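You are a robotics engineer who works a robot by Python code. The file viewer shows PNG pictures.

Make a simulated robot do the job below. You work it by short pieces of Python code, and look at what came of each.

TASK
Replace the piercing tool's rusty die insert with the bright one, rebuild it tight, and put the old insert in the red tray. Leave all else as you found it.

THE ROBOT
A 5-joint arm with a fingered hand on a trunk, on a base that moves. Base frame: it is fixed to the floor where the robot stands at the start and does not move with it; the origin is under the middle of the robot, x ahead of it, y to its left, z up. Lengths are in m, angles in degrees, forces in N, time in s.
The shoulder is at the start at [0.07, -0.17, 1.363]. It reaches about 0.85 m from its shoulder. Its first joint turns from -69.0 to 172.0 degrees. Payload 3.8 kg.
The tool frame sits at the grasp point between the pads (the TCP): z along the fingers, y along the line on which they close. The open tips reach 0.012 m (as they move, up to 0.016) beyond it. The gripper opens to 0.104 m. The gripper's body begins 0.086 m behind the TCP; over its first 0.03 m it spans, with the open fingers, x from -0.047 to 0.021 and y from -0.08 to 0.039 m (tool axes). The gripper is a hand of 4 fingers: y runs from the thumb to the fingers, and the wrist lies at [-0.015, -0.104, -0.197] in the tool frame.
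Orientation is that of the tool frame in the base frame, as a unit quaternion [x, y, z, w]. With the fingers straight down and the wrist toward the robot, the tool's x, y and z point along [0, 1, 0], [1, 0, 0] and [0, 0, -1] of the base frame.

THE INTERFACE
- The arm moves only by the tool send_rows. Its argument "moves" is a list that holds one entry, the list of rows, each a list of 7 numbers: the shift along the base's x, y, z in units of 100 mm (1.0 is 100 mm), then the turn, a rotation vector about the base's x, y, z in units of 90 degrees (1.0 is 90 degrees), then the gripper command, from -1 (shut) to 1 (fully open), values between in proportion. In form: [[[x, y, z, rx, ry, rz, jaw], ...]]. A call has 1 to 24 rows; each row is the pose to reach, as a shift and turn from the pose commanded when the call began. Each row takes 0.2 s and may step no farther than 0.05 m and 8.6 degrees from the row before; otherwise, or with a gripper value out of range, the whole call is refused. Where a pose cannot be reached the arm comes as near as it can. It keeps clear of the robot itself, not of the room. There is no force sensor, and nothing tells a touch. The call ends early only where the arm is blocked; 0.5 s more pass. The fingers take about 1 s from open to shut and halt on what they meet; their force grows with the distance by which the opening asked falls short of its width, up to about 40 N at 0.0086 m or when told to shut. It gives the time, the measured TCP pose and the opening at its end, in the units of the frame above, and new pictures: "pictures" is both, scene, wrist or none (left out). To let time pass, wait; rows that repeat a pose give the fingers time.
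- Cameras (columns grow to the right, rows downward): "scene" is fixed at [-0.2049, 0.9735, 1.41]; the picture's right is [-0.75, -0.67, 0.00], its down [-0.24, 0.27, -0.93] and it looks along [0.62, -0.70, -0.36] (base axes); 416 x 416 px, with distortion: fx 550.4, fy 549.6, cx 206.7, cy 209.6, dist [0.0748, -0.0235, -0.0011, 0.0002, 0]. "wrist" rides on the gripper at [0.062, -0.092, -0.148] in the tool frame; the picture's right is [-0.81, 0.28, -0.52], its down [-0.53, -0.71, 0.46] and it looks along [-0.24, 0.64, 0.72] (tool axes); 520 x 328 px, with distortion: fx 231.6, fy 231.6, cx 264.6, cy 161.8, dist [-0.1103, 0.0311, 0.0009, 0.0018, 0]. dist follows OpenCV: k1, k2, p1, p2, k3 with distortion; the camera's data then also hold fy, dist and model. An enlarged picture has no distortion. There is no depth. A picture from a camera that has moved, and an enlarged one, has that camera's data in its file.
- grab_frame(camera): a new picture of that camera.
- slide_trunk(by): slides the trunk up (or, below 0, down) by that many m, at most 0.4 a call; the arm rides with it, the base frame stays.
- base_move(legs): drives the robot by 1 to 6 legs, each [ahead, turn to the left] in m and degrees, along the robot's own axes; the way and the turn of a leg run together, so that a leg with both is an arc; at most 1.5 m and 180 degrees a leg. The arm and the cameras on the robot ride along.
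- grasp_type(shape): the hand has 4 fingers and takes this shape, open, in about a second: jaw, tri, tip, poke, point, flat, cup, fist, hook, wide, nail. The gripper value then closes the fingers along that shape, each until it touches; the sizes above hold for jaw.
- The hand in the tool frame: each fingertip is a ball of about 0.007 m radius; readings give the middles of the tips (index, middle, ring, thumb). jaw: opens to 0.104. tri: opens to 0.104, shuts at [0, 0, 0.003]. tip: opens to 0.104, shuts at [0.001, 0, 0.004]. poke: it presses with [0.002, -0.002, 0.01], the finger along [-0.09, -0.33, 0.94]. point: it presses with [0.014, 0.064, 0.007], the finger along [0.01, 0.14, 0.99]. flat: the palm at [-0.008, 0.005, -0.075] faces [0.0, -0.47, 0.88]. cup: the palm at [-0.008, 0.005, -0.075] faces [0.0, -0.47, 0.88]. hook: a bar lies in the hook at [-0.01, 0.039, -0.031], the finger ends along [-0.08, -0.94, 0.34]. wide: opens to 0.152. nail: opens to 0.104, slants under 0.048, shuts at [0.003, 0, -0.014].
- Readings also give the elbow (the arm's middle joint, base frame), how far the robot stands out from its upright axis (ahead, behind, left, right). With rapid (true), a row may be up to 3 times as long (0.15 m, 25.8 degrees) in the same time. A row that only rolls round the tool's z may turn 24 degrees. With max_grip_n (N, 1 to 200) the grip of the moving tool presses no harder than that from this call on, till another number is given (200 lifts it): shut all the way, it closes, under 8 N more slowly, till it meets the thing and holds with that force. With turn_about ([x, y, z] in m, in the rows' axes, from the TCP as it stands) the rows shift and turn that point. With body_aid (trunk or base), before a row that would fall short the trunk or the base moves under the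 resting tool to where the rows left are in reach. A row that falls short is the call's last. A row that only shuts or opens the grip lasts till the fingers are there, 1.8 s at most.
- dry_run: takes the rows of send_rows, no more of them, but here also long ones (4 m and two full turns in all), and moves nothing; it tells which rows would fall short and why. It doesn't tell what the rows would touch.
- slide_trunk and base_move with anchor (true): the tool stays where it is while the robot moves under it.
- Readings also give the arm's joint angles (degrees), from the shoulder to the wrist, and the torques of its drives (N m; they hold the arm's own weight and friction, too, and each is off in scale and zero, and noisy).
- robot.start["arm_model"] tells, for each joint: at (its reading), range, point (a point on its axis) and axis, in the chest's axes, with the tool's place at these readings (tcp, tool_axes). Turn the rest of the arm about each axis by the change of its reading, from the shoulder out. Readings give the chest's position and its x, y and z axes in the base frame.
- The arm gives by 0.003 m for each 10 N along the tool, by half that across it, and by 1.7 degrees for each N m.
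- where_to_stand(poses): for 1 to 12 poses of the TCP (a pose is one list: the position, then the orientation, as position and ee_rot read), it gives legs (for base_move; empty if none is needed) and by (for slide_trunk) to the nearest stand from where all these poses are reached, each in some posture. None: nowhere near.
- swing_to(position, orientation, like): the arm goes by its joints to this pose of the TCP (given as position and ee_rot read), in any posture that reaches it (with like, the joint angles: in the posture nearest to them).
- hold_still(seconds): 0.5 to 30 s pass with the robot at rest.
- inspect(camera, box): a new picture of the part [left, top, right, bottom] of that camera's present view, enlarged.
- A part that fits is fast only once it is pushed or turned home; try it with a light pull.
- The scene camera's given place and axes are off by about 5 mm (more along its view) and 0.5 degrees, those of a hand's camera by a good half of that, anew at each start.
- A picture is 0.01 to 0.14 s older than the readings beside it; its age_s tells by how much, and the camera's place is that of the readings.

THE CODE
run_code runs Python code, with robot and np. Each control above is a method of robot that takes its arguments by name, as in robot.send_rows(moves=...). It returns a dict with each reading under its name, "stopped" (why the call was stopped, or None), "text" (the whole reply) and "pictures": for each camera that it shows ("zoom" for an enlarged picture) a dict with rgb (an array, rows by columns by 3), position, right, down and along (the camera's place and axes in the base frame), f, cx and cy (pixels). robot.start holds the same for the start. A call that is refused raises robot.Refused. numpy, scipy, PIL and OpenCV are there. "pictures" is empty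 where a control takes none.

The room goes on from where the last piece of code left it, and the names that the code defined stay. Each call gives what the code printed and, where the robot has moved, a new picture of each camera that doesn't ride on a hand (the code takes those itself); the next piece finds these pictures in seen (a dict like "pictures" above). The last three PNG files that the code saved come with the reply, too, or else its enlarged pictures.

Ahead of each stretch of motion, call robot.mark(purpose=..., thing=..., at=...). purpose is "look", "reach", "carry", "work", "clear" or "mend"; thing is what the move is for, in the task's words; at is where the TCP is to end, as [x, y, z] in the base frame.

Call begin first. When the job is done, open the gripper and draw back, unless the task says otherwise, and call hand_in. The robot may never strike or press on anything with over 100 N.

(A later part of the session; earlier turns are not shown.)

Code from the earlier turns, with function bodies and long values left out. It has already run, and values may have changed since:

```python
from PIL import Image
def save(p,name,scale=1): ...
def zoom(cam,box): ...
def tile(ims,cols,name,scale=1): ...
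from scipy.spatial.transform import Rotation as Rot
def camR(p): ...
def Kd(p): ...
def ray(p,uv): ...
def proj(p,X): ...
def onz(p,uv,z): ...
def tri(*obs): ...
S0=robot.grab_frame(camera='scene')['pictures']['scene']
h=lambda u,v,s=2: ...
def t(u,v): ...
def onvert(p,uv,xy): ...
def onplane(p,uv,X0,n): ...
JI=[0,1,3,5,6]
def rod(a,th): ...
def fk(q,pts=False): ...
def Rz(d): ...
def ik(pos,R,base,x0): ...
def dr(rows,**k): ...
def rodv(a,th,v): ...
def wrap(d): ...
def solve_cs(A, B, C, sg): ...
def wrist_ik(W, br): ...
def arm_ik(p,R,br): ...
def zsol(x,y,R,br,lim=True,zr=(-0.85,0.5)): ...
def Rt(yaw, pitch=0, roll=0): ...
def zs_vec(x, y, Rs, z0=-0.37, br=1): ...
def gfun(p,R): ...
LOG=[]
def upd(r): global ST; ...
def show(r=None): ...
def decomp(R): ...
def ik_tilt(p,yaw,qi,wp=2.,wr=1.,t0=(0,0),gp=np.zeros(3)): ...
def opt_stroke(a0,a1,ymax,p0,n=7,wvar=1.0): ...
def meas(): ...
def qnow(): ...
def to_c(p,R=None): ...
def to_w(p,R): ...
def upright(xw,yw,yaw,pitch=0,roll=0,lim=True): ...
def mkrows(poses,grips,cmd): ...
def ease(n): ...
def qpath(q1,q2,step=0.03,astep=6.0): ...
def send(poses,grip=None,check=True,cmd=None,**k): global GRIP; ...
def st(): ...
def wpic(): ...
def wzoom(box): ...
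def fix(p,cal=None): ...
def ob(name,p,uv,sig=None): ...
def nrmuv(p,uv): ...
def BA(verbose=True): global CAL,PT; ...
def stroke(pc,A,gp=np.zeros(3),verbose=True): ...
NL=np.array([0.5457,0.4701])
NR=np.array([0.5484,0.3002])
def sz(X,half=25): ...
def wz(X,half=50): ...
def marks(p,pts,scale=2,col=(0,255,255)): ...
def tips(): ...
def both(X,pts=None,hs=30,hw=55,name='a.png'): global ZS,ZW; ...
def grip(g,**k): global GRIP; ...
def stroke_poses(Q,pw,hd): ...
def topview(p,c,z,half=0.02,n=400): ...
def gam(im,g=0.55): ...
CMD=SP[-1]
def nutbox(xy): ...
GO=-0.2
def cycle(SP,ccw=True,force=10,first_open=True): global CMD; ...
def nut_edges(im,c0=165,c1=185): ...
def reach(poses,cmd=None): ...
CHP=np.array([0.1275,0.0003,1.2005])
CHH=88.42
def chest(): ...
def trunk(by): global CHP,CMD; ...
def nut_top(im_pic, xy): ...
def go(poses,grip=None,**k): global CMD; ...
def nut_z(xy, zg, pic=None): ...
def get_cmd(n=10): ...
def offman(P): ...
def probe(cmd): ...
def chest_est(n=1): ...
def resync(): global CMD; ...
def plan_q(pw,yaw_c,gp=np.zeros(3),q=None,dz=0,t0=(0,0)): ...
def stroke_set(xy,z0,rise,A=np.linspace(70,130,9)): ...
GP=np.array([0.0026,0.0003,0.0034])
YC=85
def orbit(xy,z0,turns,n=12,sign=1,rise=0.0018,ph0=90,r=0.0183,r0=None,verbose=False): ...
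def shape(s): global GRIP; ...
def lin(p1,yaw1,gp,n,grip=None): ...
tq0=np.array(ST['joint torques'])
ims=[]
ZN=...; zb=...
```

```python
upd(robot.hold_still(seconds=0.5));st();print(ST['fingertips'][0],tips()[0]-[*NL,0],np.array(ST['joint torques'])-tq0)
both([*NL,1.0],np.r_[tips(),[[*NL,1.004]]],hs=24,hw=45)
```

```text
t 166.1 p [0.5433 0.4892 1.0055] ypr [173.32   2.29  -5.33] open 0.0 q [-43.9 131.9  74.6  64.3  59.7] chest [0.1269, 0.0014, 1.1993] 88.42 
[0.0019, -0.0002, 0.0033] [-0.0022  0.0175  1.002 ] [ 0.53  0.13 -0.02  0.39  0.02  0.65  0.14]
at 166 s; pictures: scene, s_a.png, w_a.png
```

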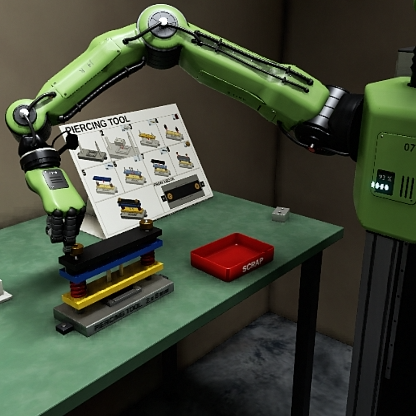

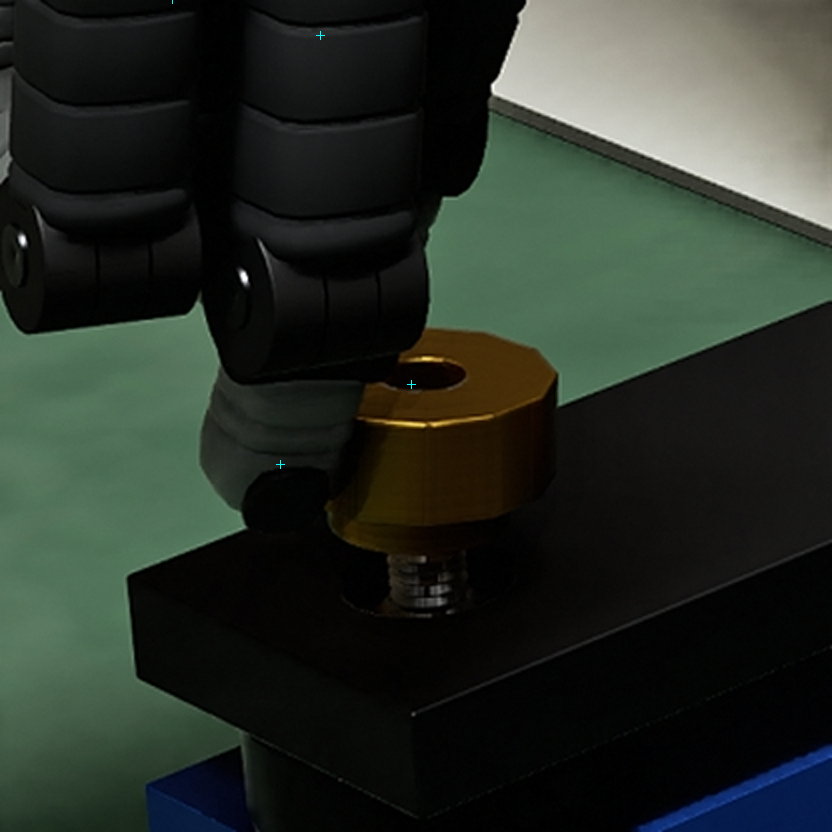

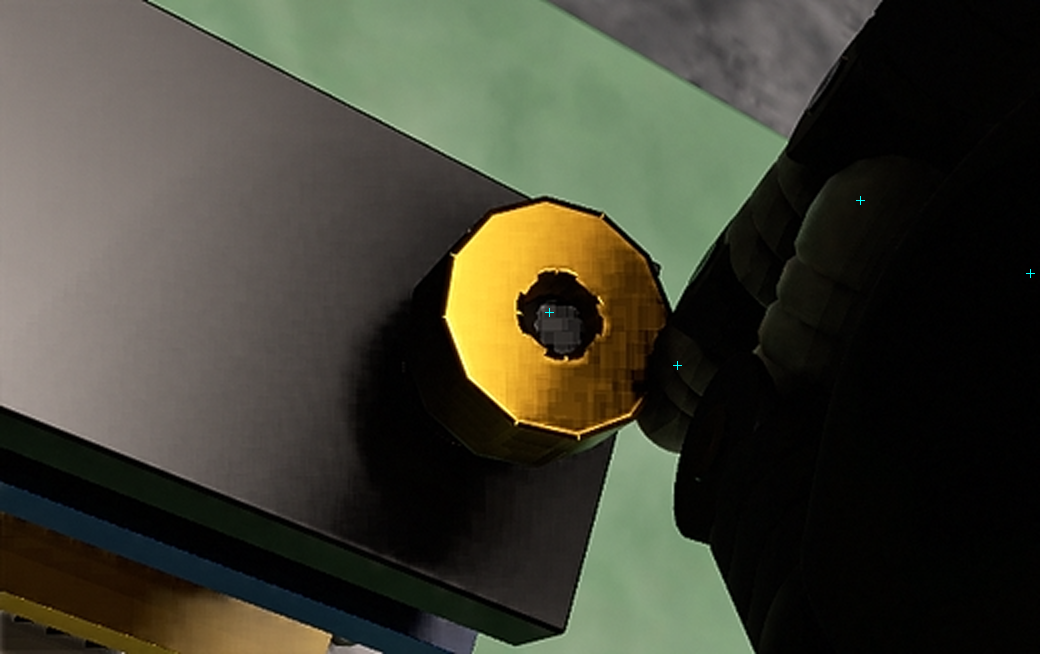

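```python
robot.mark(purpose='reach',thing='left brass nut',at=[*NL,1.004])
cur=CMD[0]+CMD[1]@GP
go(lin(cur+[0,0.005,0.004],YC,GP,1));trunk(0.027);shape('tri')
print(nut_z(NL,1.006)[0])
p,R,q=upright(*NL,CHH+80);print(p)
go(qpath(qnow(),q,step=0.012),grip=GO);st()
trunk(1.005-0.0058+0.0036-CMD[0][2]);st()
robot.mark(purpose='work',thing='lift left brass nut off its stud',at=[*NL,1.03])
grip(-1,max_grip_n=10);st();tq0=np.array(ST['joint torques'])
trunk(0.004);st();print(CMD[0],np.array(ST['joint torques'])-tq0,ST['fingertips'])
both([*NL,1.0],np.r_[tips(),[[*NL,1.005]]],hs=24,hw=45)
```

```text
1.0037999999999991
[0.5457 0.4701 1.0174]
t 169.9 p [0.5452 0.469  1.0175] ypr [168.39  -0.23   0.11] open 0.0498 q [-45.1 129.5  74.6  65.8  64.8] chest [0.1262, 0.0002, 1.2251] 88.42 
t 170.8 p [0.5461 0.4705 1.0058] ypr [168.39  -0.07   0.09] open 0.0408 q [-45.2 129.5  74.6  65.7  64.6] chest [0.1274, -0.0, 1.2115] 88.42 
t 172.6 p [0.5455 0.4699 1.0034] ypr [168.39  -0.16   0.02] open 0.0204 q [-45.2 129.5  74.6  65.6  64.6] chest [0.1278, 0.0003, 1.2115] 88.42 
t 173.3 p [0.5451 0.4694 1.0087] ypr [168.39  -0.23   0.11] open 0.0207 q [-45.1 129.5  74.6  65.7  64.7] chest [0.1266, 0.0003, 1.2155] 88.42 
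[0.5456 0.4701 1.0068] [ 0.19  0.35  0.27  0.16 -0.01  0.2   0.02] [[0.0078, 0.017, 0.0045], [-0.0089, 0.0164, 0.0038], [-0.0254, -0.0044, -0.0653], [-0.001, -0.0164, 0.0029]]
at 173 s; pictures: scene, s_a.png, w_a.png
```

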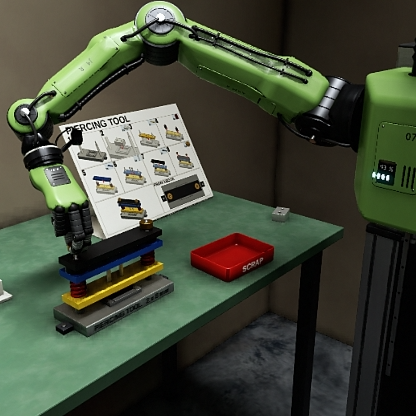

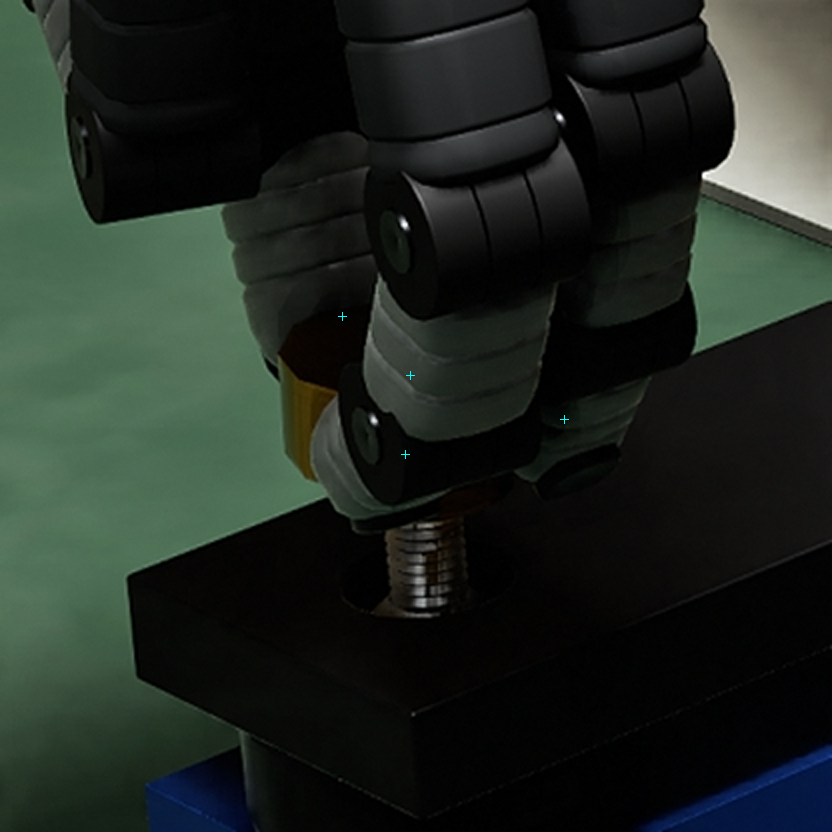

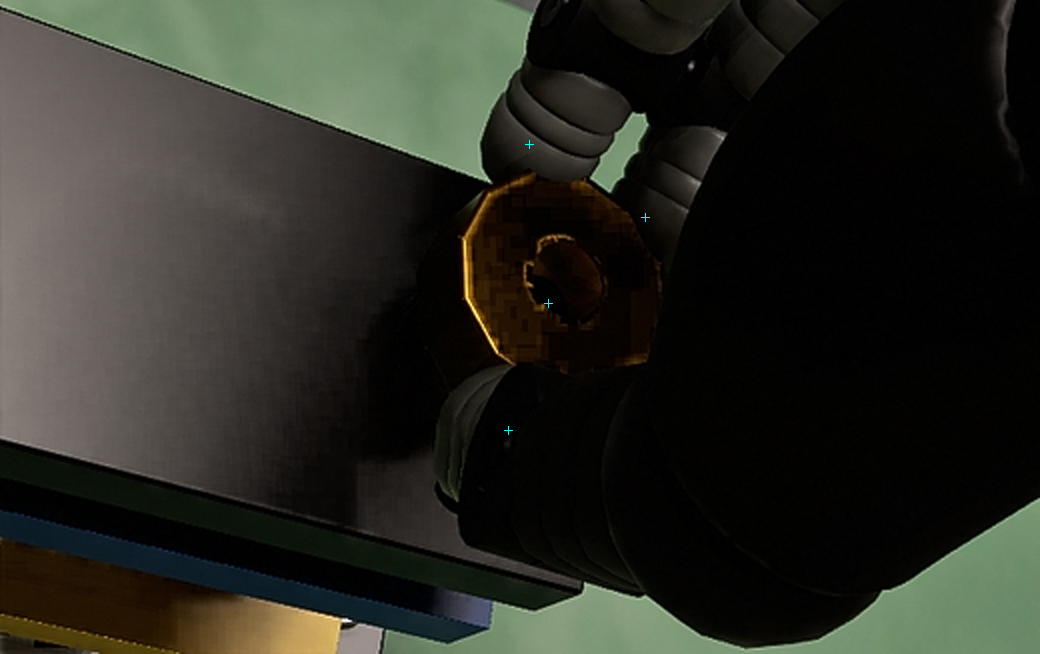

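```python
ZT=0.85
NUTDZ=0.0154   # commanded TCP above the nut's bottom
robot.mark(purpose='carry',thing='left brass nut to the table behind the tool',at=[0.665,0.215,ZT+NUTDZ])
trunk(0.04);st()
HN=wz([*NL,1.04],45);save(HN,'b.png',2)
def base(legs,**k):
    global CHP,CHH,CMD
    pc,Rc=to_c(*CMD);z=CHP[2]
    r=upd(robot.base_move(legs=legs,**k))
    if r['stopped']: print('!!',r['text'])
    CHH=np.degrees(np.arctan2(ST['chest axes'][0][1],ST['chest axes'][0][0]))
    e=chest_est();c=np.array(ST['chest position']);b=np.array(ST['robot x, y, heading'])
    CHP=np.array([*((e[:2]+c[:2]+[0.0003,0.0002]+b[:2]+[0.0007,0.0])/3),z])
    CMD=to_w(pc,Rc)
    print('base',b,'chest',c,'est',e,'CHP',CHP,round(CHH,2))
    return r
base([[-0.17,0]]);st();print(CMD[0],probe(CMD)[::2])
```

```text
t 174.5 p [0.5464 0.4701 1.0467] ypr [168.39  -0.23   0.11] open 0.0207 q [-45.2 129.5  74.6  65.7  64.6] chest [0.1273, 0.0008, 1.255] 88.42 
!! time: 180.3
position: [0.5417, 0.3085, 1.0477]
ee_rot: [-0.632, 0.775, 0.001, -0.002]
opening: 0.0199
shape: tri
fingertips: [[0.0081, 0.0169, 0.0041], [-0.0089, 0.0164, 0.0038], [-0.0254, -0.0044, -0.0653], [-0.001, -0.0164, 0.0029]]
joint angles: [-45.1, 129.5, 0.0, 74.6, 0.0, 65.7, 64.7]
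joint torques: [16.6, 9.08, -0.4, -4.91, -0.01, 0.44, 0.08]
elbow: [0.5631, 0.074, 1.3853]
trunk travel left (down, up): [-0.707, 0.233]
robot x, y, heading: [0.1206, -0.163, 88.5]
stands out: [0.535, 0.272, 0.309, 0.575]
chest position: [0.1222, -0.1602, 1.2555]
chest axes: [[0.0284, 0.9996, -0.0001], [-0.9996, 0.0284, 0.0003], [0.0003, 0.0001, 1.0]]
stopped in leg 1: the robot was blocked (the scanner: something stands in the base's way); the commanded pose is now the measured one
base [ 0.1206 -0.163  88.5   ] chest [ 0.1222 -0.1602  1.2555] est [ 0.1226 -0.1609  1.2545] CHP [ 0.1221 -0.1613  1.2545] 88.37
t 180.3 p [0.5417 0.3085 1.0477] ypr [168.39  -0.23   0.11] open 0.0199 q [-45.1 129.5  74.6  65.7  64.7] chest [0.1222, -0.1602, 1.2555] 88.37 stopped in leg 1: the robot was blocked (the scanner: something stands in the base's way); the commanded pose is now the measured one
[0.5407 0.3081 1.0468] (np.float64(0.0), [np.float64(0.0006666666666666673), np.float64(-0.0006666666666666673)])
at 180 s; pictures: scene, b.png
```

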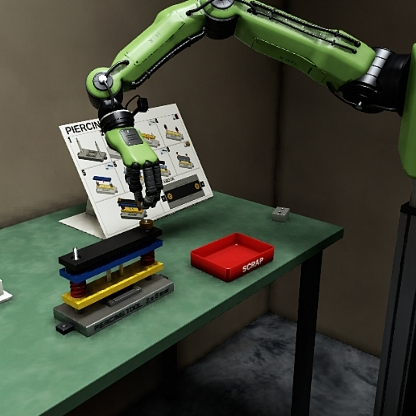

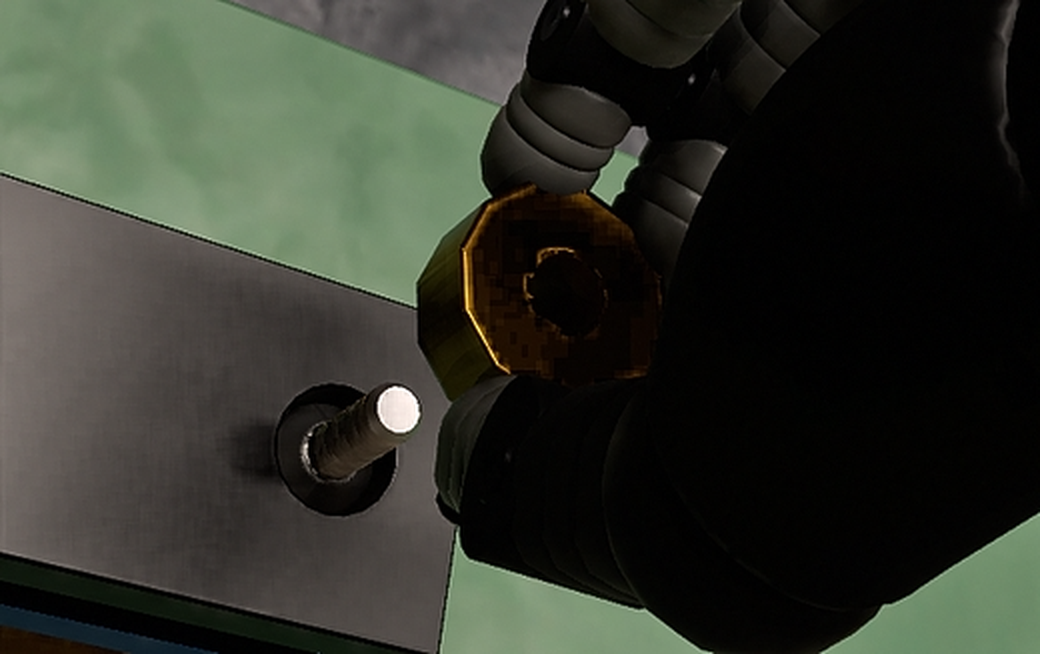

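```python
def boxpts(lo,hi,d=0.012):
    g=[np.linspace(a,b,max(2,int(np.ceil((b-a)/d))+1)) for a,b in zip(lo,hi)]
    P=np.array(np.meshgrid(*g)).reshape(3,-1).T
    m=((P==np.array(lo))|(P==np.array(hi))).any(1);return P[m]
def handpts(op=0.04,sh='tri'):
    w=op/2
    x0=-0.02 if sh=='tri' else -0.037
    return np.r_[boxpts([x0,-w-0.016,-0.02],[0.018,w+0.02,0.011]),boxpts([-0.047,-w-0.028,-0.09],[0.024,w+0.036,-0.02]),boxpts([-0.047,-0.08,-0.13],[0.024,0.04,-0.086]),
      boxpts([0.04,-0.12,-0.18],[0.09,-0.065,-0.125]),boxpts([-0.06,-0.15,-0.24],[0.03,-0.05,-0.13],0.02)]
OBST={'stack':([0.520,0.279,0.85],[0.573,0.491,0.983]),'studL':([0.540,0.464,0.85],[0.552,0.476,1.003]),'studR':([0.534,0.286,0.85],[0.563,0.315,1.003]),
      'base':([0.495,0.25,0.85],[0.598,0.52,0.882]),'tray':([0.42,0.0,0.85],[0.56,0.18,0.882]),'rack':([0.712,0.505,0.85],[0.79,0.75,0.92]),'card':([0.81,-0.24,0.85],[1.05,0.22,1.16])}
def clearance(poses,pts,dz=0,skip=()):
    best=(9,None,None)
    for i,(p,R) in enumerate(poses):
        X=pts@R.T+p+[0,0,dz]
        for k,(lo,hi) in OBST.items():
            if k in skip: continue
            d=np.linalg.norm(np.maximum(0,np.maximum(np.array(lo)-X,X-np.array(hi))),axis=1).min()
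            if d<best[0]: best=(round(float(d),4),k,i)
    zmin=min((pts@R.T+p)[:,2].min() for p,R in poses)+dz
    return best,round(zmin-ZT,4)
from scipy.interpolate import CubicSpline
def upath(way,step=0.025,astep=5.0,nmax=24):
    # way: list of (x,y,yaw_world); starts at the commanded pose, stays upright
    y0=decomp(CMD[1])[0];W=[(CMD[0][0],CMD[0][1],y0)]
    for w in way: W.append((w[0],w[1],W[-1][2]+wrap(w[2]-W[-1][2])))
    W=np.array(W);tt=np.r_[0,np.cumsum(np.linalg.norm(np.diff(W,axis=0)*[1,1,0.002],axis=1)+1e-6)];tt/=tt[-1]
    cs=CubicSpline(tt,W,bc_type='natural');S=np.linspace(0,1,41);P=[]
    for s in S:
        w=cs(s);u=upright(*w)
        if u is None: print('unreachable',w);return None
        P.append(np.r_[u[0],w[2]])
    P=np.array(P);c=np.r_[0,np.cumsum(np.maximum(np.linalg.norm(np.diff(P[:,:3],axis=0),axis=1)/step,np.abs(np.diff(P[:,3]))/astep))]
    n=min(nmax,max(1,int(np.ceil(c[-1]))))
    return [upright(*cs(np.interp(e*c[-1],c,S)))[:2] for e in ease(n)]
NUTP=boxpts([-0.014,-0.014,0],[0.014,0.014,0.016])
N1=np.array([0.668,0.225]);N2=np.array([0.615,0.205])
path=upath([(0.63,0.285,CHH+74),(*N1,CHH+66)])
print([np.round(a[0],3) for a in path]);print(clearance(path,np.r_[handpts(0.02),NUTP]));print(reach(path))
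print(upright(*N2,CHH+62))
```

```text
[array([0.556, 0.307, 1.045]), array([0.577, 0.304, 1.046]), array([0.603, 0.299, 1.047]), array([0.626, 0.288, 1.035]), array([0.64 , 0.275, 1.013]), array([0.65 , 0.261, 0.99 ]), array([0.658, 0.247, 0.969]), array([0.664, 0.234, 0.953]), array([0.668, 0.225, 0.941])]
((0.0, 'card', 7), np.float64(0.0752))
every row is in reach
(array([0.615 , 0.205 , 0.8765]), array([[-0.4944, -0.8693,  0.    ],
       [-0.8693,  0.4944,  0.    ],
       [ 0.    ,  0.    , -1.    ]]), array([-58.3382, 108.584 ,  76.4049,  47.7048,  55.7613]))
at 180 s; pictures: scene
```

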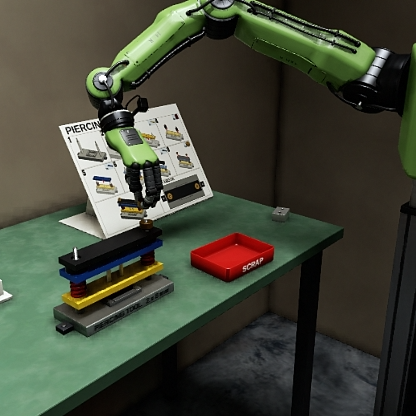

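```python
fS=fix(S0)
b1=onz(fS,(107,238),ZT);b2=onz(fS,(213,196),ZT);print(b1,b2)
t1=onplane(fS,(58,128),b1,np.array([0,1.,0]));t2=onplane(fS,(175,104),b2,np.array([0,1.,0]));print(t1,t2)
del OBST['card']
for k in range(6):
    f_=k/6;OBST['card%d'%k]=([b1[0]-0.005+(t1[0]-b1[0])*f_,-0.24,ZT+(t1[2]-ZT)*f_],[1.05,0.22,ZT+(t1[2]-ZT)*(f_+1/6)])
pts=np.r_[handpts(0.02),NUTP]
dzf=ZT+NUTDZ-path[-1][0][2]
cl=clearance(path,pts);print(cl,clearance(path[-1:],pts,dzf))
if cl[0][0]>0.012 and clearance(path[-1:],pts,dzf)[0][0]>0.012:
    go(path);st()
    trunk(ZT+NUTDZ+0.004-CMD[0][2]);st();tq0=np.array(ST['joint torques'])
    both([*N1,0.86],np.r_[tips(),[[*N1,ZT]]],hs=24,hw=45)
```

```text
[0.811  0.1969 0.85  ] [ 0.8193 -0.2161  0.85  ]
[0.9774 0.1969 1.102 ] [ 0.9742 -0.2161  1.1087]
((0.0261, 'studR', 0), np.float64(0.0752)) ((0.0285, 'base', 0), np.float64(-0.0006))
t 182.7 p [0.6699 0.225  0.9413] ypr [154.33  -0.29  -0.18] open 0.0193 q [-57.2 112.1  60.3  66.1  56. ] chest [0.1221, -0.1601, 1.2555] 88.37 
t 184.1 p [0.6711 0.2254 0.8706] ypr [154.33  -0.13  -0.22] open 0.0182 q [-57.2 112.2  60.2  66.2  56. ] chest [0.1211, -0.1603, 1.1835] 88.37
at 184 s; pictures: scene, s_a.png, w_a.png
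```

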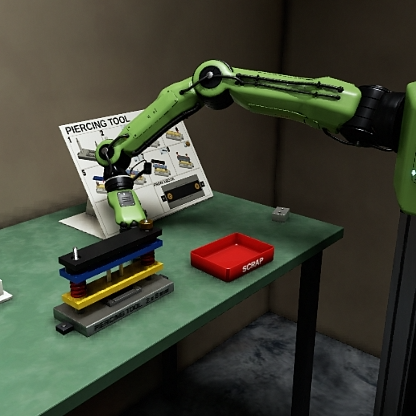

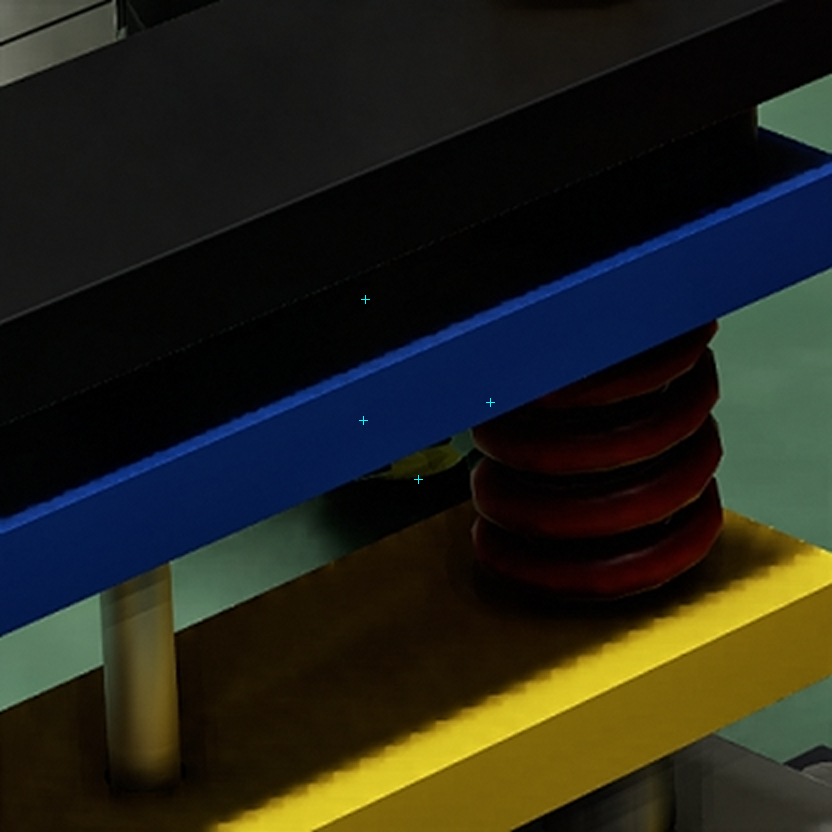

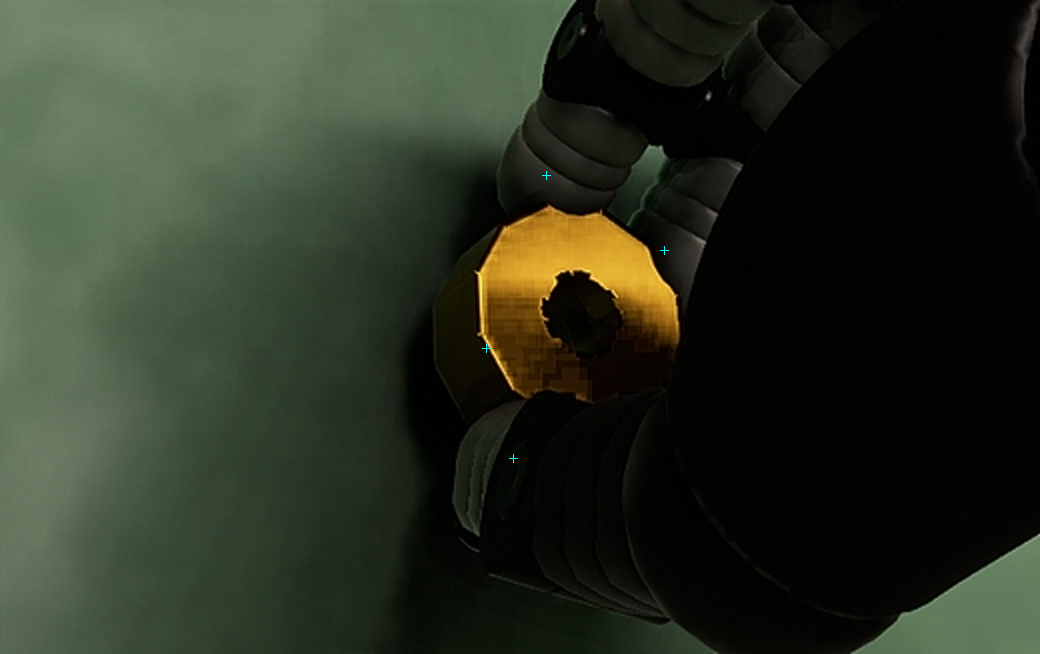

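```python
def dtq(): return (np.array(ST['joint torques'])-tq0)[JI].round(2)
def force(d=None):
    # rough external force on the TCP (base frame) from the torque change
    q=qnow();P=fk(q)[0];J=np.array([(fk(q+0.01*np.eye(5)[i])[0]-P)/np.radians(0.01) for i in range(5)])
    d=dtq() if d is None else d;w=np.array([1,1,1.5,4,4.])
    return (Rz(CHH)@np.linalg.lstsq(J*w[:,None],-d*w,rcond=None)[0]).round(1)
trunk(-0.0045);st();print(CMD[0],dtq(),force())
if force()[2]<1.5:
    trunk(-0.0015);st();print(CMD[0],dtq(),force())
```

```text
t 184.7 p [0.6709 0.2259 0.8659] ypr [154.33  -0.13  -0.22] open 0.0181 q [-57.2 112.2  60.1  66.2  56. ] chest [0.1227, -0.1615, 1.1789] 88.37 
[0.668  0.225  0.8649] [ 0.91  0.64 -0.79 -0.06  0.04] [-1.1 -0.4 -2.6]
t 185.3 p [0.6695 0.2255 0.8649] ypr [154.42   0.15  -0.45] open 0.0182 q [-57.2 112.2  60.3  65.9  55.9] chest [0.1226, -0.1616, 1.1792] 88.37 
[0.668  0.225  0.8634] [-2.28 -0.92  1.31  0.    0.07] [1.6 0.7 5.5]
at 185 s; pictures: scene
```

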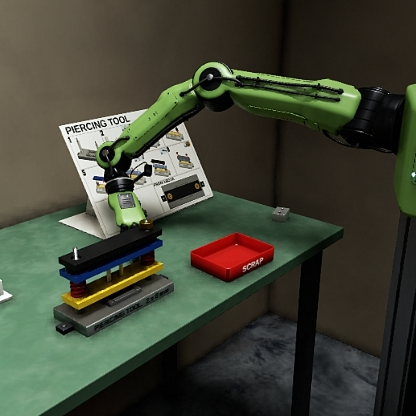

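```python
PARK={'N1':dict(xy=N1.copy(),yaw=CHH+66,z=0.8647)}
robot.mark(purpose='clear',thing='left brass nut',at=[*N1,0.94])
grip(GO);PARK['N1']['img']=wz([*N1,0.865],45);PARK['N1']['meas']=meas()
pc=to_c([*NR,0])
for z in (-0.2,-0.22,-0.24): stroke(np.array([pc[0],pc[1],z]),np.arange(60,131,10.))
trunk(0.075)
robot.mark(purpose='reach',thing='right brass nut',at=[*NR,0.997])
path=upath([(0.63,0.28,CHH+70),(*NR,CHH+70)])
print([np.round(a[0],3) for a in path]);print(clearance(path,handpts(0.04)),reach(path))
Image.fromarray(marks(PARK['N1']['img'],[[*N1,0.866]])).save('a.png')
```

```text
[ 0.4734 -0.413  -0.2   ] 60:(-1.9,9.7) 70:(-1.5,5.8) 80:(-1.0,2.6) 90:(-0.3,0.6) 100:(0.0,-0.0) 110:(-0.6,0.2) 120:(-2.4,-0.9) 130:(-4.4,-4.9) q1min -62.0
[ 0.4734 -0.413  -0.22  ] 60:(-1.6,7.9) 70:(-1.1,4.0) 80:(-0.4,1.0) 90:(0.4,-0.8) 100:(1.0,-0.9) 110:(0.4,-0.1) 120:(-1.4,-0.6) 130:(-3.6,-4.0) q1min -64.0
[ 0.4734 -0.413  -0.24  ] 60:(-1.2,5.7) 70:(-0.5,1.9) 80:(0.4,-1.0) 90:(1.5,-2.4) 100:(2.2,-2.0) 110:(1.7,-0.4) 120:(-0.2,-0.1) 130:(-1.9,-5.7) q1min -64.0
[array([0.663, 0.235, 0.949]), array([0.656, 0.248, 0.964]), array([0.646, 0.263, 0.983]), array([0.632, 0.278, 1.002]), array([0.609, 0.291, 1.009]), array([0.584, 0.297, 1.004]), array([0.563, 0.299, 0.999]), array([0.548, 0.3  , 0.997])]
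((0.0, 'studR', 5), np.float64(0.0879)) every row is in reach
at 188 s; pictures: scene, a.png
```

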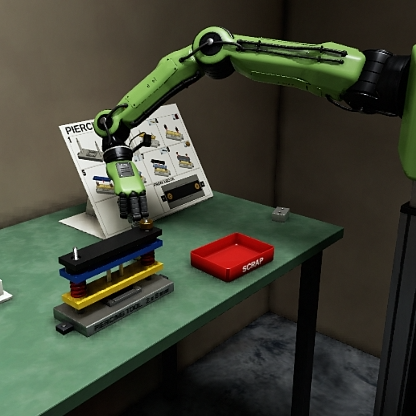

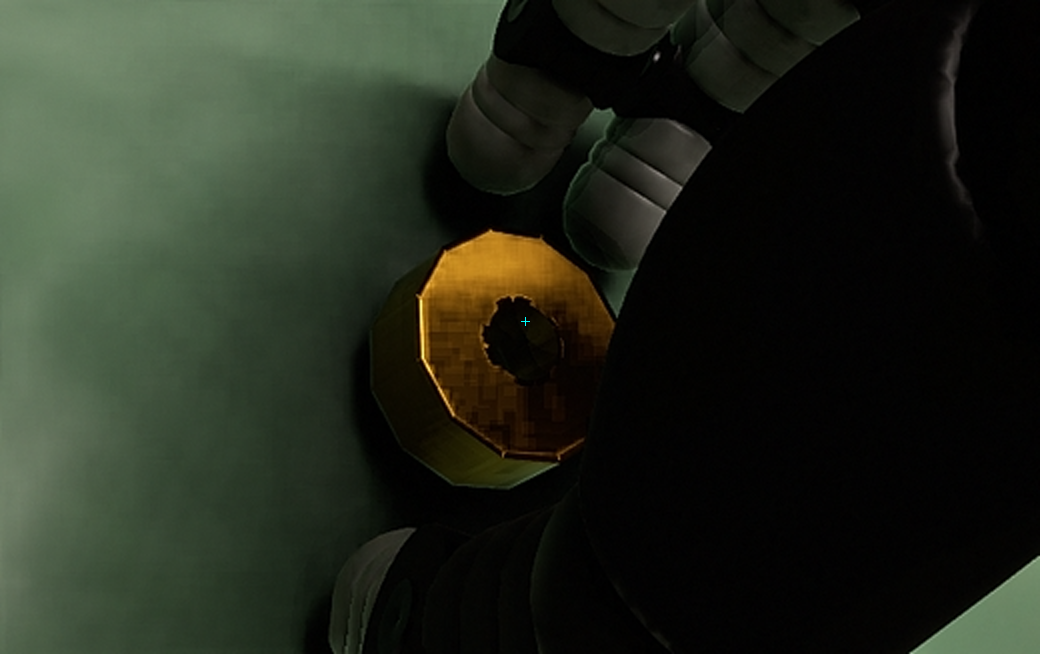

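```python
path=upath([(0.635,0.283,CHH+78),(*NR,CHH+81)])
print([np.round(a[0],3) for a in path]);cl=clearance(path,handpts(0.04));print(cl,reach(path))
if cl[0][0]>0.008:
    go(path);st()
    a=wz([*NR,1.0],45)
    o=onz(fix(a),(0,0),1.0)
    Image.fromarray(marks(a,[PT['studR']])).save('a.png')
    b=sz([*NR,1.01],25);Image.fromarray(marks(b,np.r_[tips(),[PT['studR']]])).save('b.png')
```

```text
[array([0.665, 0.234, 0.951]), array([0.66 , 0.246, 0.97 ]), array([0.654, 0.259, 0.993]), array([0.646, 0.272, 1.019]), array([0.633, 0.284, 1.044]), array([0.608, 0.295, 1.05 ]), array([0.584, 0.299, 1.038]), array([0.564, 0.3  , 1.028]), array([0.548, 0.3  , 1.023])]
((0.0093, 'studR', 8), np.float64(0.0904)) every row is in reach
t 190.4 p [0.552  0.3015 1.0242] ypr [169.61   0.01   0.16] open 0.0406 q [-47.7 128.2  73.6  65.7  61.4] chest [0.1228, -0.1592, 1.2508] 88.37
at 190 s; pictures: scene, a.png, b.png
```

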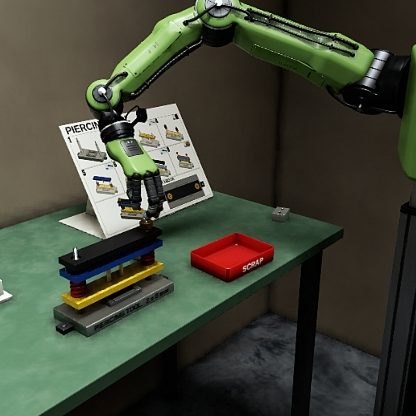

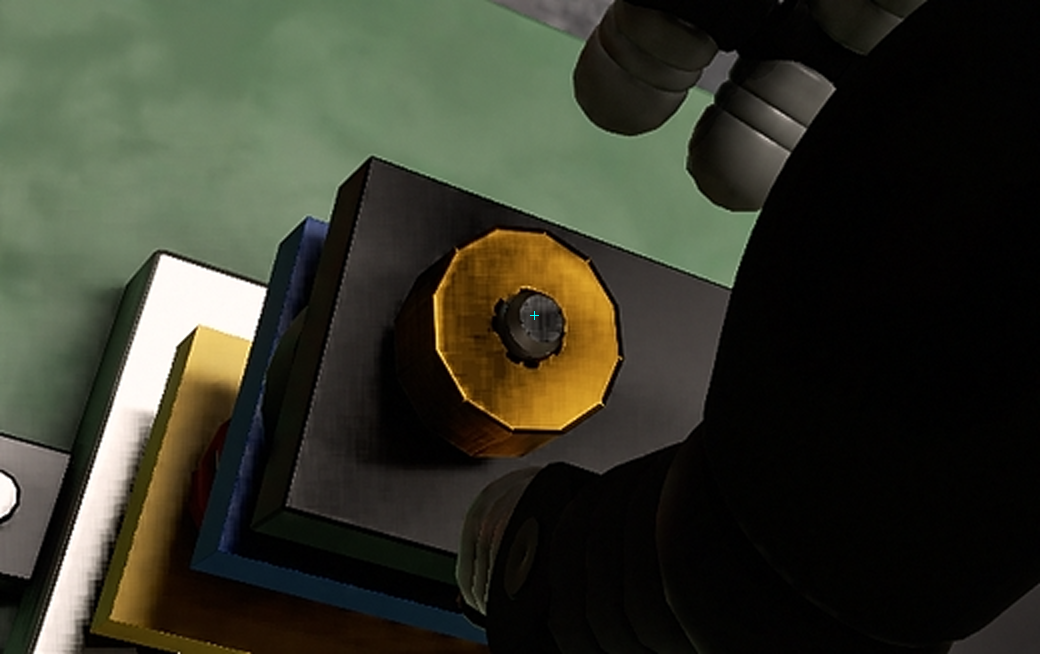

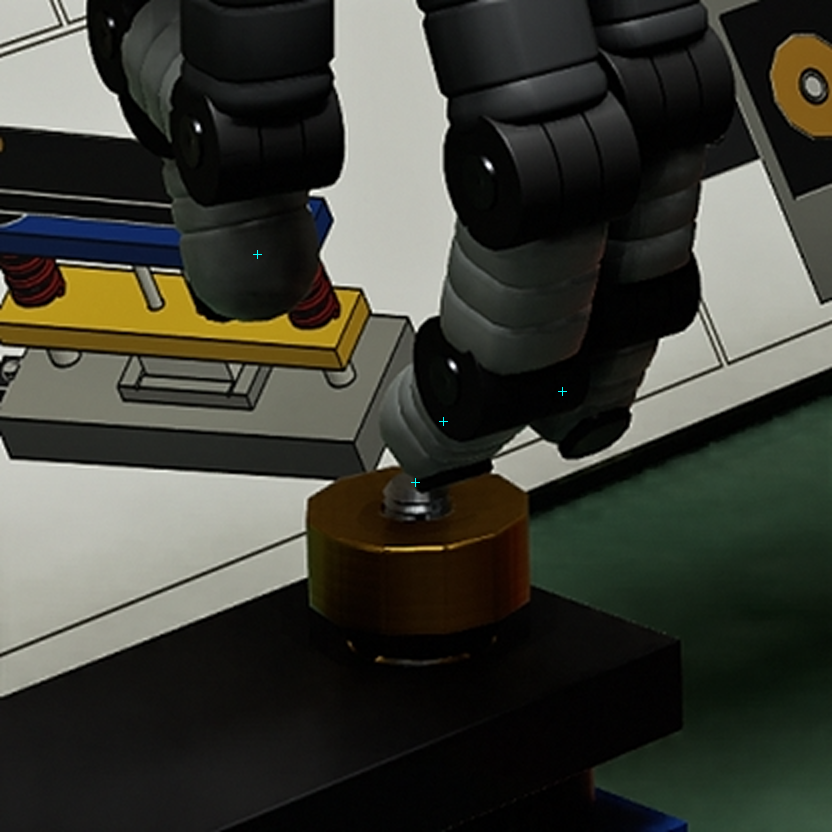

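```python
for l in LOG[-9:]:
    q=np.array(l['joint angles'])[JI];hd=np.degrees(np.arctan2(l['chest axes'][0][1],l['chest axes'][0][0]))
    P,R=fk(q);Rm=Rot.from_quat(l['ee_rot']).as_matrix()
    print(l['time'],np.array(l['chest position']),np.array(l['position'])-Rz(CHH)@P,np.degrees(Rot.from_matrix(Rm@(Rz(CHH)@R).T).as_rotvec()).round(2),l['robot x, y, heading'],round(hd,2))
print(CHP,to_w(*fk(qnow()))[0],CMD[0],get_cmd()[0])
print(onz(fix(a),h(543,315),1.0015),onz(fix(a),h(528,331),0.9983))
```

```text
174.5 [0.1273 0.0008 1.255 ] [0.1273 0.001  1.2543] [ 0.01  0.2  -0.05] [0.1269, -0.0013, 88.4] 88.42
180.3 [ 0.1222 -0.1602  1.2555] [ 0.1226 -0.1609  1.2545] [-0.03  0.19  0.03] [0.1206, -0.163, 88.5] 88.37
182.7 [ 0.1221 -0.1601  1.2555] [ 0.1226 -0.1605  1.2546] [0.08 0.18 0.03] [0.1206, -0.1631, 88.5] 88.37
184.1 [ 0.1211 -0.1603  1.1835] [ 0.1236 -0.1606  1.1832] [ 0.05  0.07 -0.06] [0.1206, -0.1631, 88.5] 88.37
184.7 [ 0.1227 -0.1615  1.1789] [ 0.1227 -0.1603  1.1783] [ 0.01  0.15 -0.01] [0.1206, -0.1631, 88.5] 88.37
185.3 [ 0.1226 -0.1616  1.1792] [ 0.1217 -0.161   1.1781] [ 0.01 -0.09  0.06] [0.1206, -0.1631, 88.5] 88.37
186.6 [ 0.1229 -0.1614  1.1791] [ 0.1218 -0.161   1.1788] [-0.07  0.07 -0.1 ] [0.1206, -0.1631, 88.5] 88.37
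188.1 [ 0.123  -0.1591  1.2508] [ 0.124  -0.1615  1.2509] [-0.05  0.01  0.04] [0.1206, -0.1631, 88.5] 88.37
190.4 [ 0.1228 -0.1592  1.2508] [ 0.1233 -0.1597  1.2515] [-0.13 -0.05  0.09] [0.1206, -0.1631, 88.5] 88.37
get_cmd rssd 0.0008996495580592358
[ 0.1221 -0.1613  1.2517] [0.5509 0.2999 1.0245] [0.5484 0.3002 1.0233] [0.551  0.3003 1.024 ]
[0.5481 0.3013 1.0015] [0.5493 0.3011 0.9983]
at 190 s; pictures: scene
```

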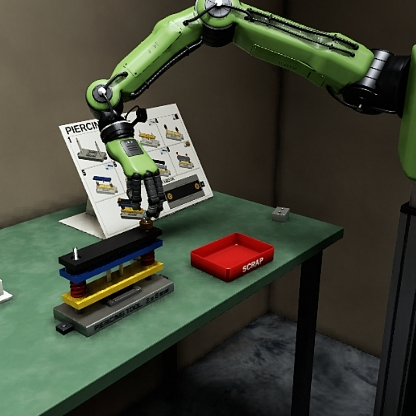

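```python
CHP=np.array([0.1228,-0.1605,1.2513]);CHH=88.40
resync()
PARK['N1']['xy']=np.array([0.6705,0.2255])
NR=np.array([0.5485,0.3005])
go(lin([*NR,CMD[0][2]-0.004],74,np.zeros(3),2));st()
trunk(0.9970-CMD[0][2]);st();print(to_c(CMD[0]))
robot.mark(purpose='work',thing='unscrew right brass nut',at=[*NR,0.997])
grip(-1,max_grip_n=40);st();print(ST['fingertips']);tq0=np.array(ST['joint torques'])
TV=[gam(topview(wz([*NR,0.998],40),NR,0.9985))]
SP=stroke_set(NR,CMD[0][2],0,np.linspace(74,128,10))
go(SP[1:7]);st();print(ST['fingertips'],dtq())
both([*NR,0.998],np.r_[tips(),[PT['studR']]],hs=22,hw=40)
TV.append(gam(topview(ZW,NR,0.9985)));tile(TV,2,'c.png')
```

```text
resync: dp [ 0.0028 -0.0009  0.0012] drot [-0.03  0.07  0.17] off [0.0023 0.001 ] chest est-CHP [0.0007 0.0006 0.0002] [ 0.      0.0013 -0.0005]
t 191.4 p [0.5477 0.3016 1.0213] ypr [162.33  -0.46   1.79] open 0.0406 q [-46.5 126.8  76.   61.6  68. ] chest [0.1225, -0.1591, 1.2508] 88.4 
t 192.4 p [0.5478 0.2999 0.9973] ypr [162.43  -0.49   1.63] open 0.0406 q [-46.4 126.9  75.9  61.6  68. ] chest [0.1227, -0.1621, 1.2284] 88.4 
[ 0.4727 -0.4127 -0.2308]
t 194.1 p [0.5497 0.3022 0.9959] ypr [162.33  -0.48   1.63] open 0.0137 q [-46.5 126.8  75.8  61.6  67.9] chest [0.1232, -0.1603, 1.228] 88.4 
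[[0.0128, 0.0137, 0.0019], [-0.0094, 0.0131, 0.003], [-0.025, -0.0065, -0.0609], [0.0013, -0.0161, 0.002]]
t 195.8 p [0.5479 0.3058 0.9948] ypr [-162.09    1.22   -0.46] open 0.0123 q [-56.9 137.3  64.1  80.5  38.4] chest [0.122, -0.1573, 1.2281] 88.4 
[[0.0078, 0.0183, 0.0038], [-0.0096, 0.0063, 0.0021], [-0.025, -0.0055, -0.0643], [0.0114, -0.0149, 0.0022]] [ 1.74 -4.88  1.55  2.93  0.29]
at 196 s; pictures: scene, s_a.png, w_a.png, c.png
```

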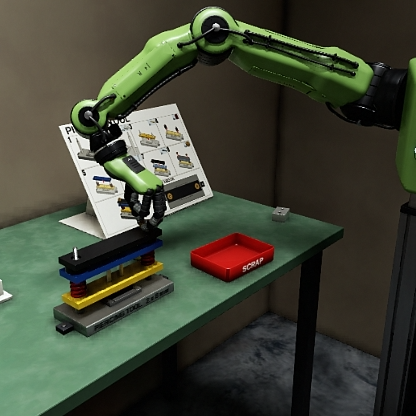

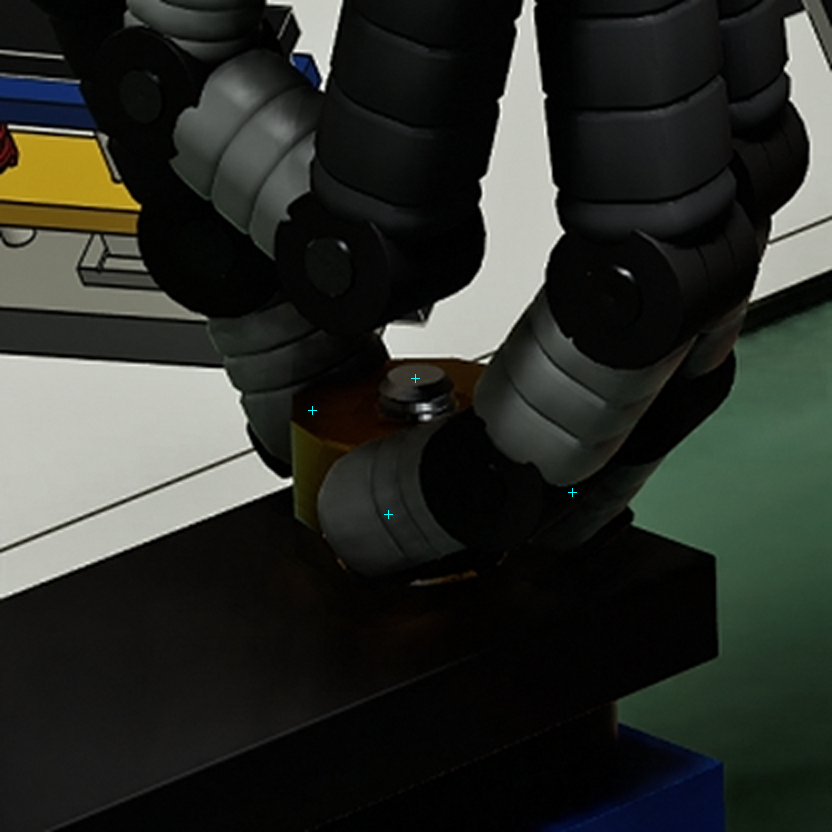

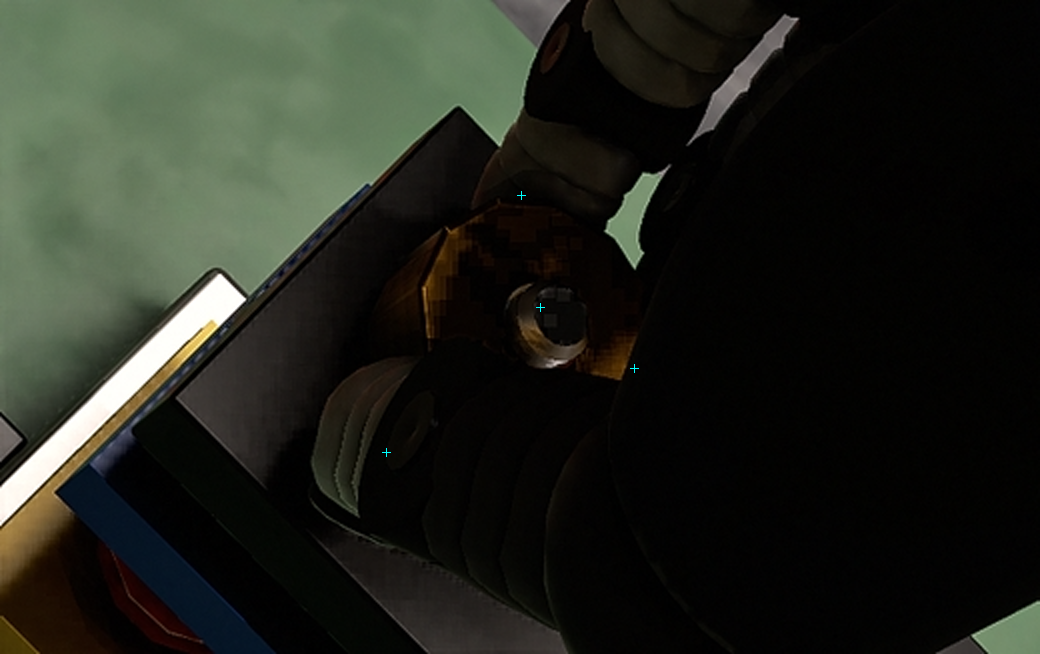

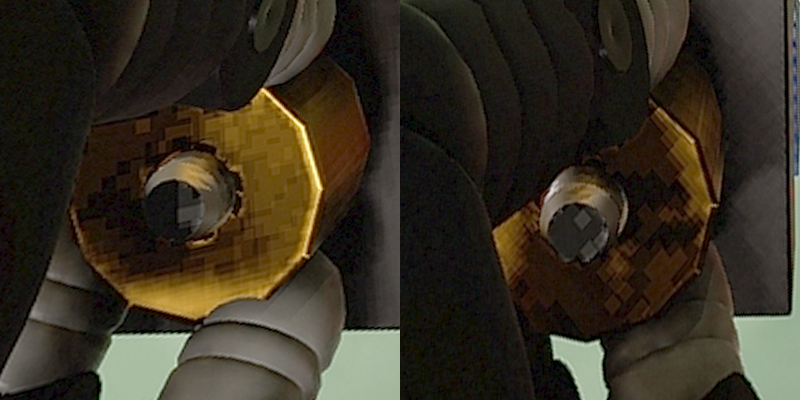

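```python
for k in (7,8,9):
    go(SP[k:k+1]);st();print(ST['fingertips'],dtq())
    TV.append(gam(topview(wz([*NR,0.998],40),NR,0.9985)))
    if ST['fingertips'][3][0]<0.004: break
both([*NR,0.998],np.r_[tips(),[PT['studR']]],hs=22,hw=40)
tile(TV,3,'c.png')
```

```text
t 196.4 p [0.5481 0.3055 0.9949] ypr [-156.33    0.32    0.07] open 0.0122 q [-59.6 139.2  60.7  85.   33.6] chest [0.1223, -0.1578, 1.2279] 88.4 
[[0.0081, 0.018, 0.0049], [-0.0095, 0.0068, 0.0021], [-0.025, -0.0055, -0.0643], [0.0111, -0.0134, 0.0019]] [ 1.04 -6.27  0.6   2.46  0.16]
t 196.9 p [0.548  0.3054 0.9951] ypr [-149.99   -0.99   -1.02] open 0.0122 q [-61.7 140.4  57.8  88.9  27.5] chest [0.1223, -0.1582, 1.2278] 88.4 
[[0.0074, 0.0178, 0.0035], [-0.01, 0.008, 0.0032], [-0.025, -0.0055, -0.0643], [0.0105, -0.0144, 0.0026]] [ 2.38 -6.47 -0.8   2.48  0.23]
t 197.8 p [0.5529 0.2897 0.994 ] ypr [-144.32   -3.57   -2.94] open 0.0115 q [-64.2 140.8  55.2  93.1  20.9] chest [0.1263, -0.1649, 1.2284] 88.4 
[[0.0044, 0.0042, -0.0002], [-0.009, 0.0151, 0.004], [-0.025, -0.0055, -0.0643], [-0.0253, -0.0112, -0.0037]] [14.67  6.04 -6.38 -3.36 -1.29]
at 198 s; pictures: scene, s_a.png, w_a.png, c.png
```

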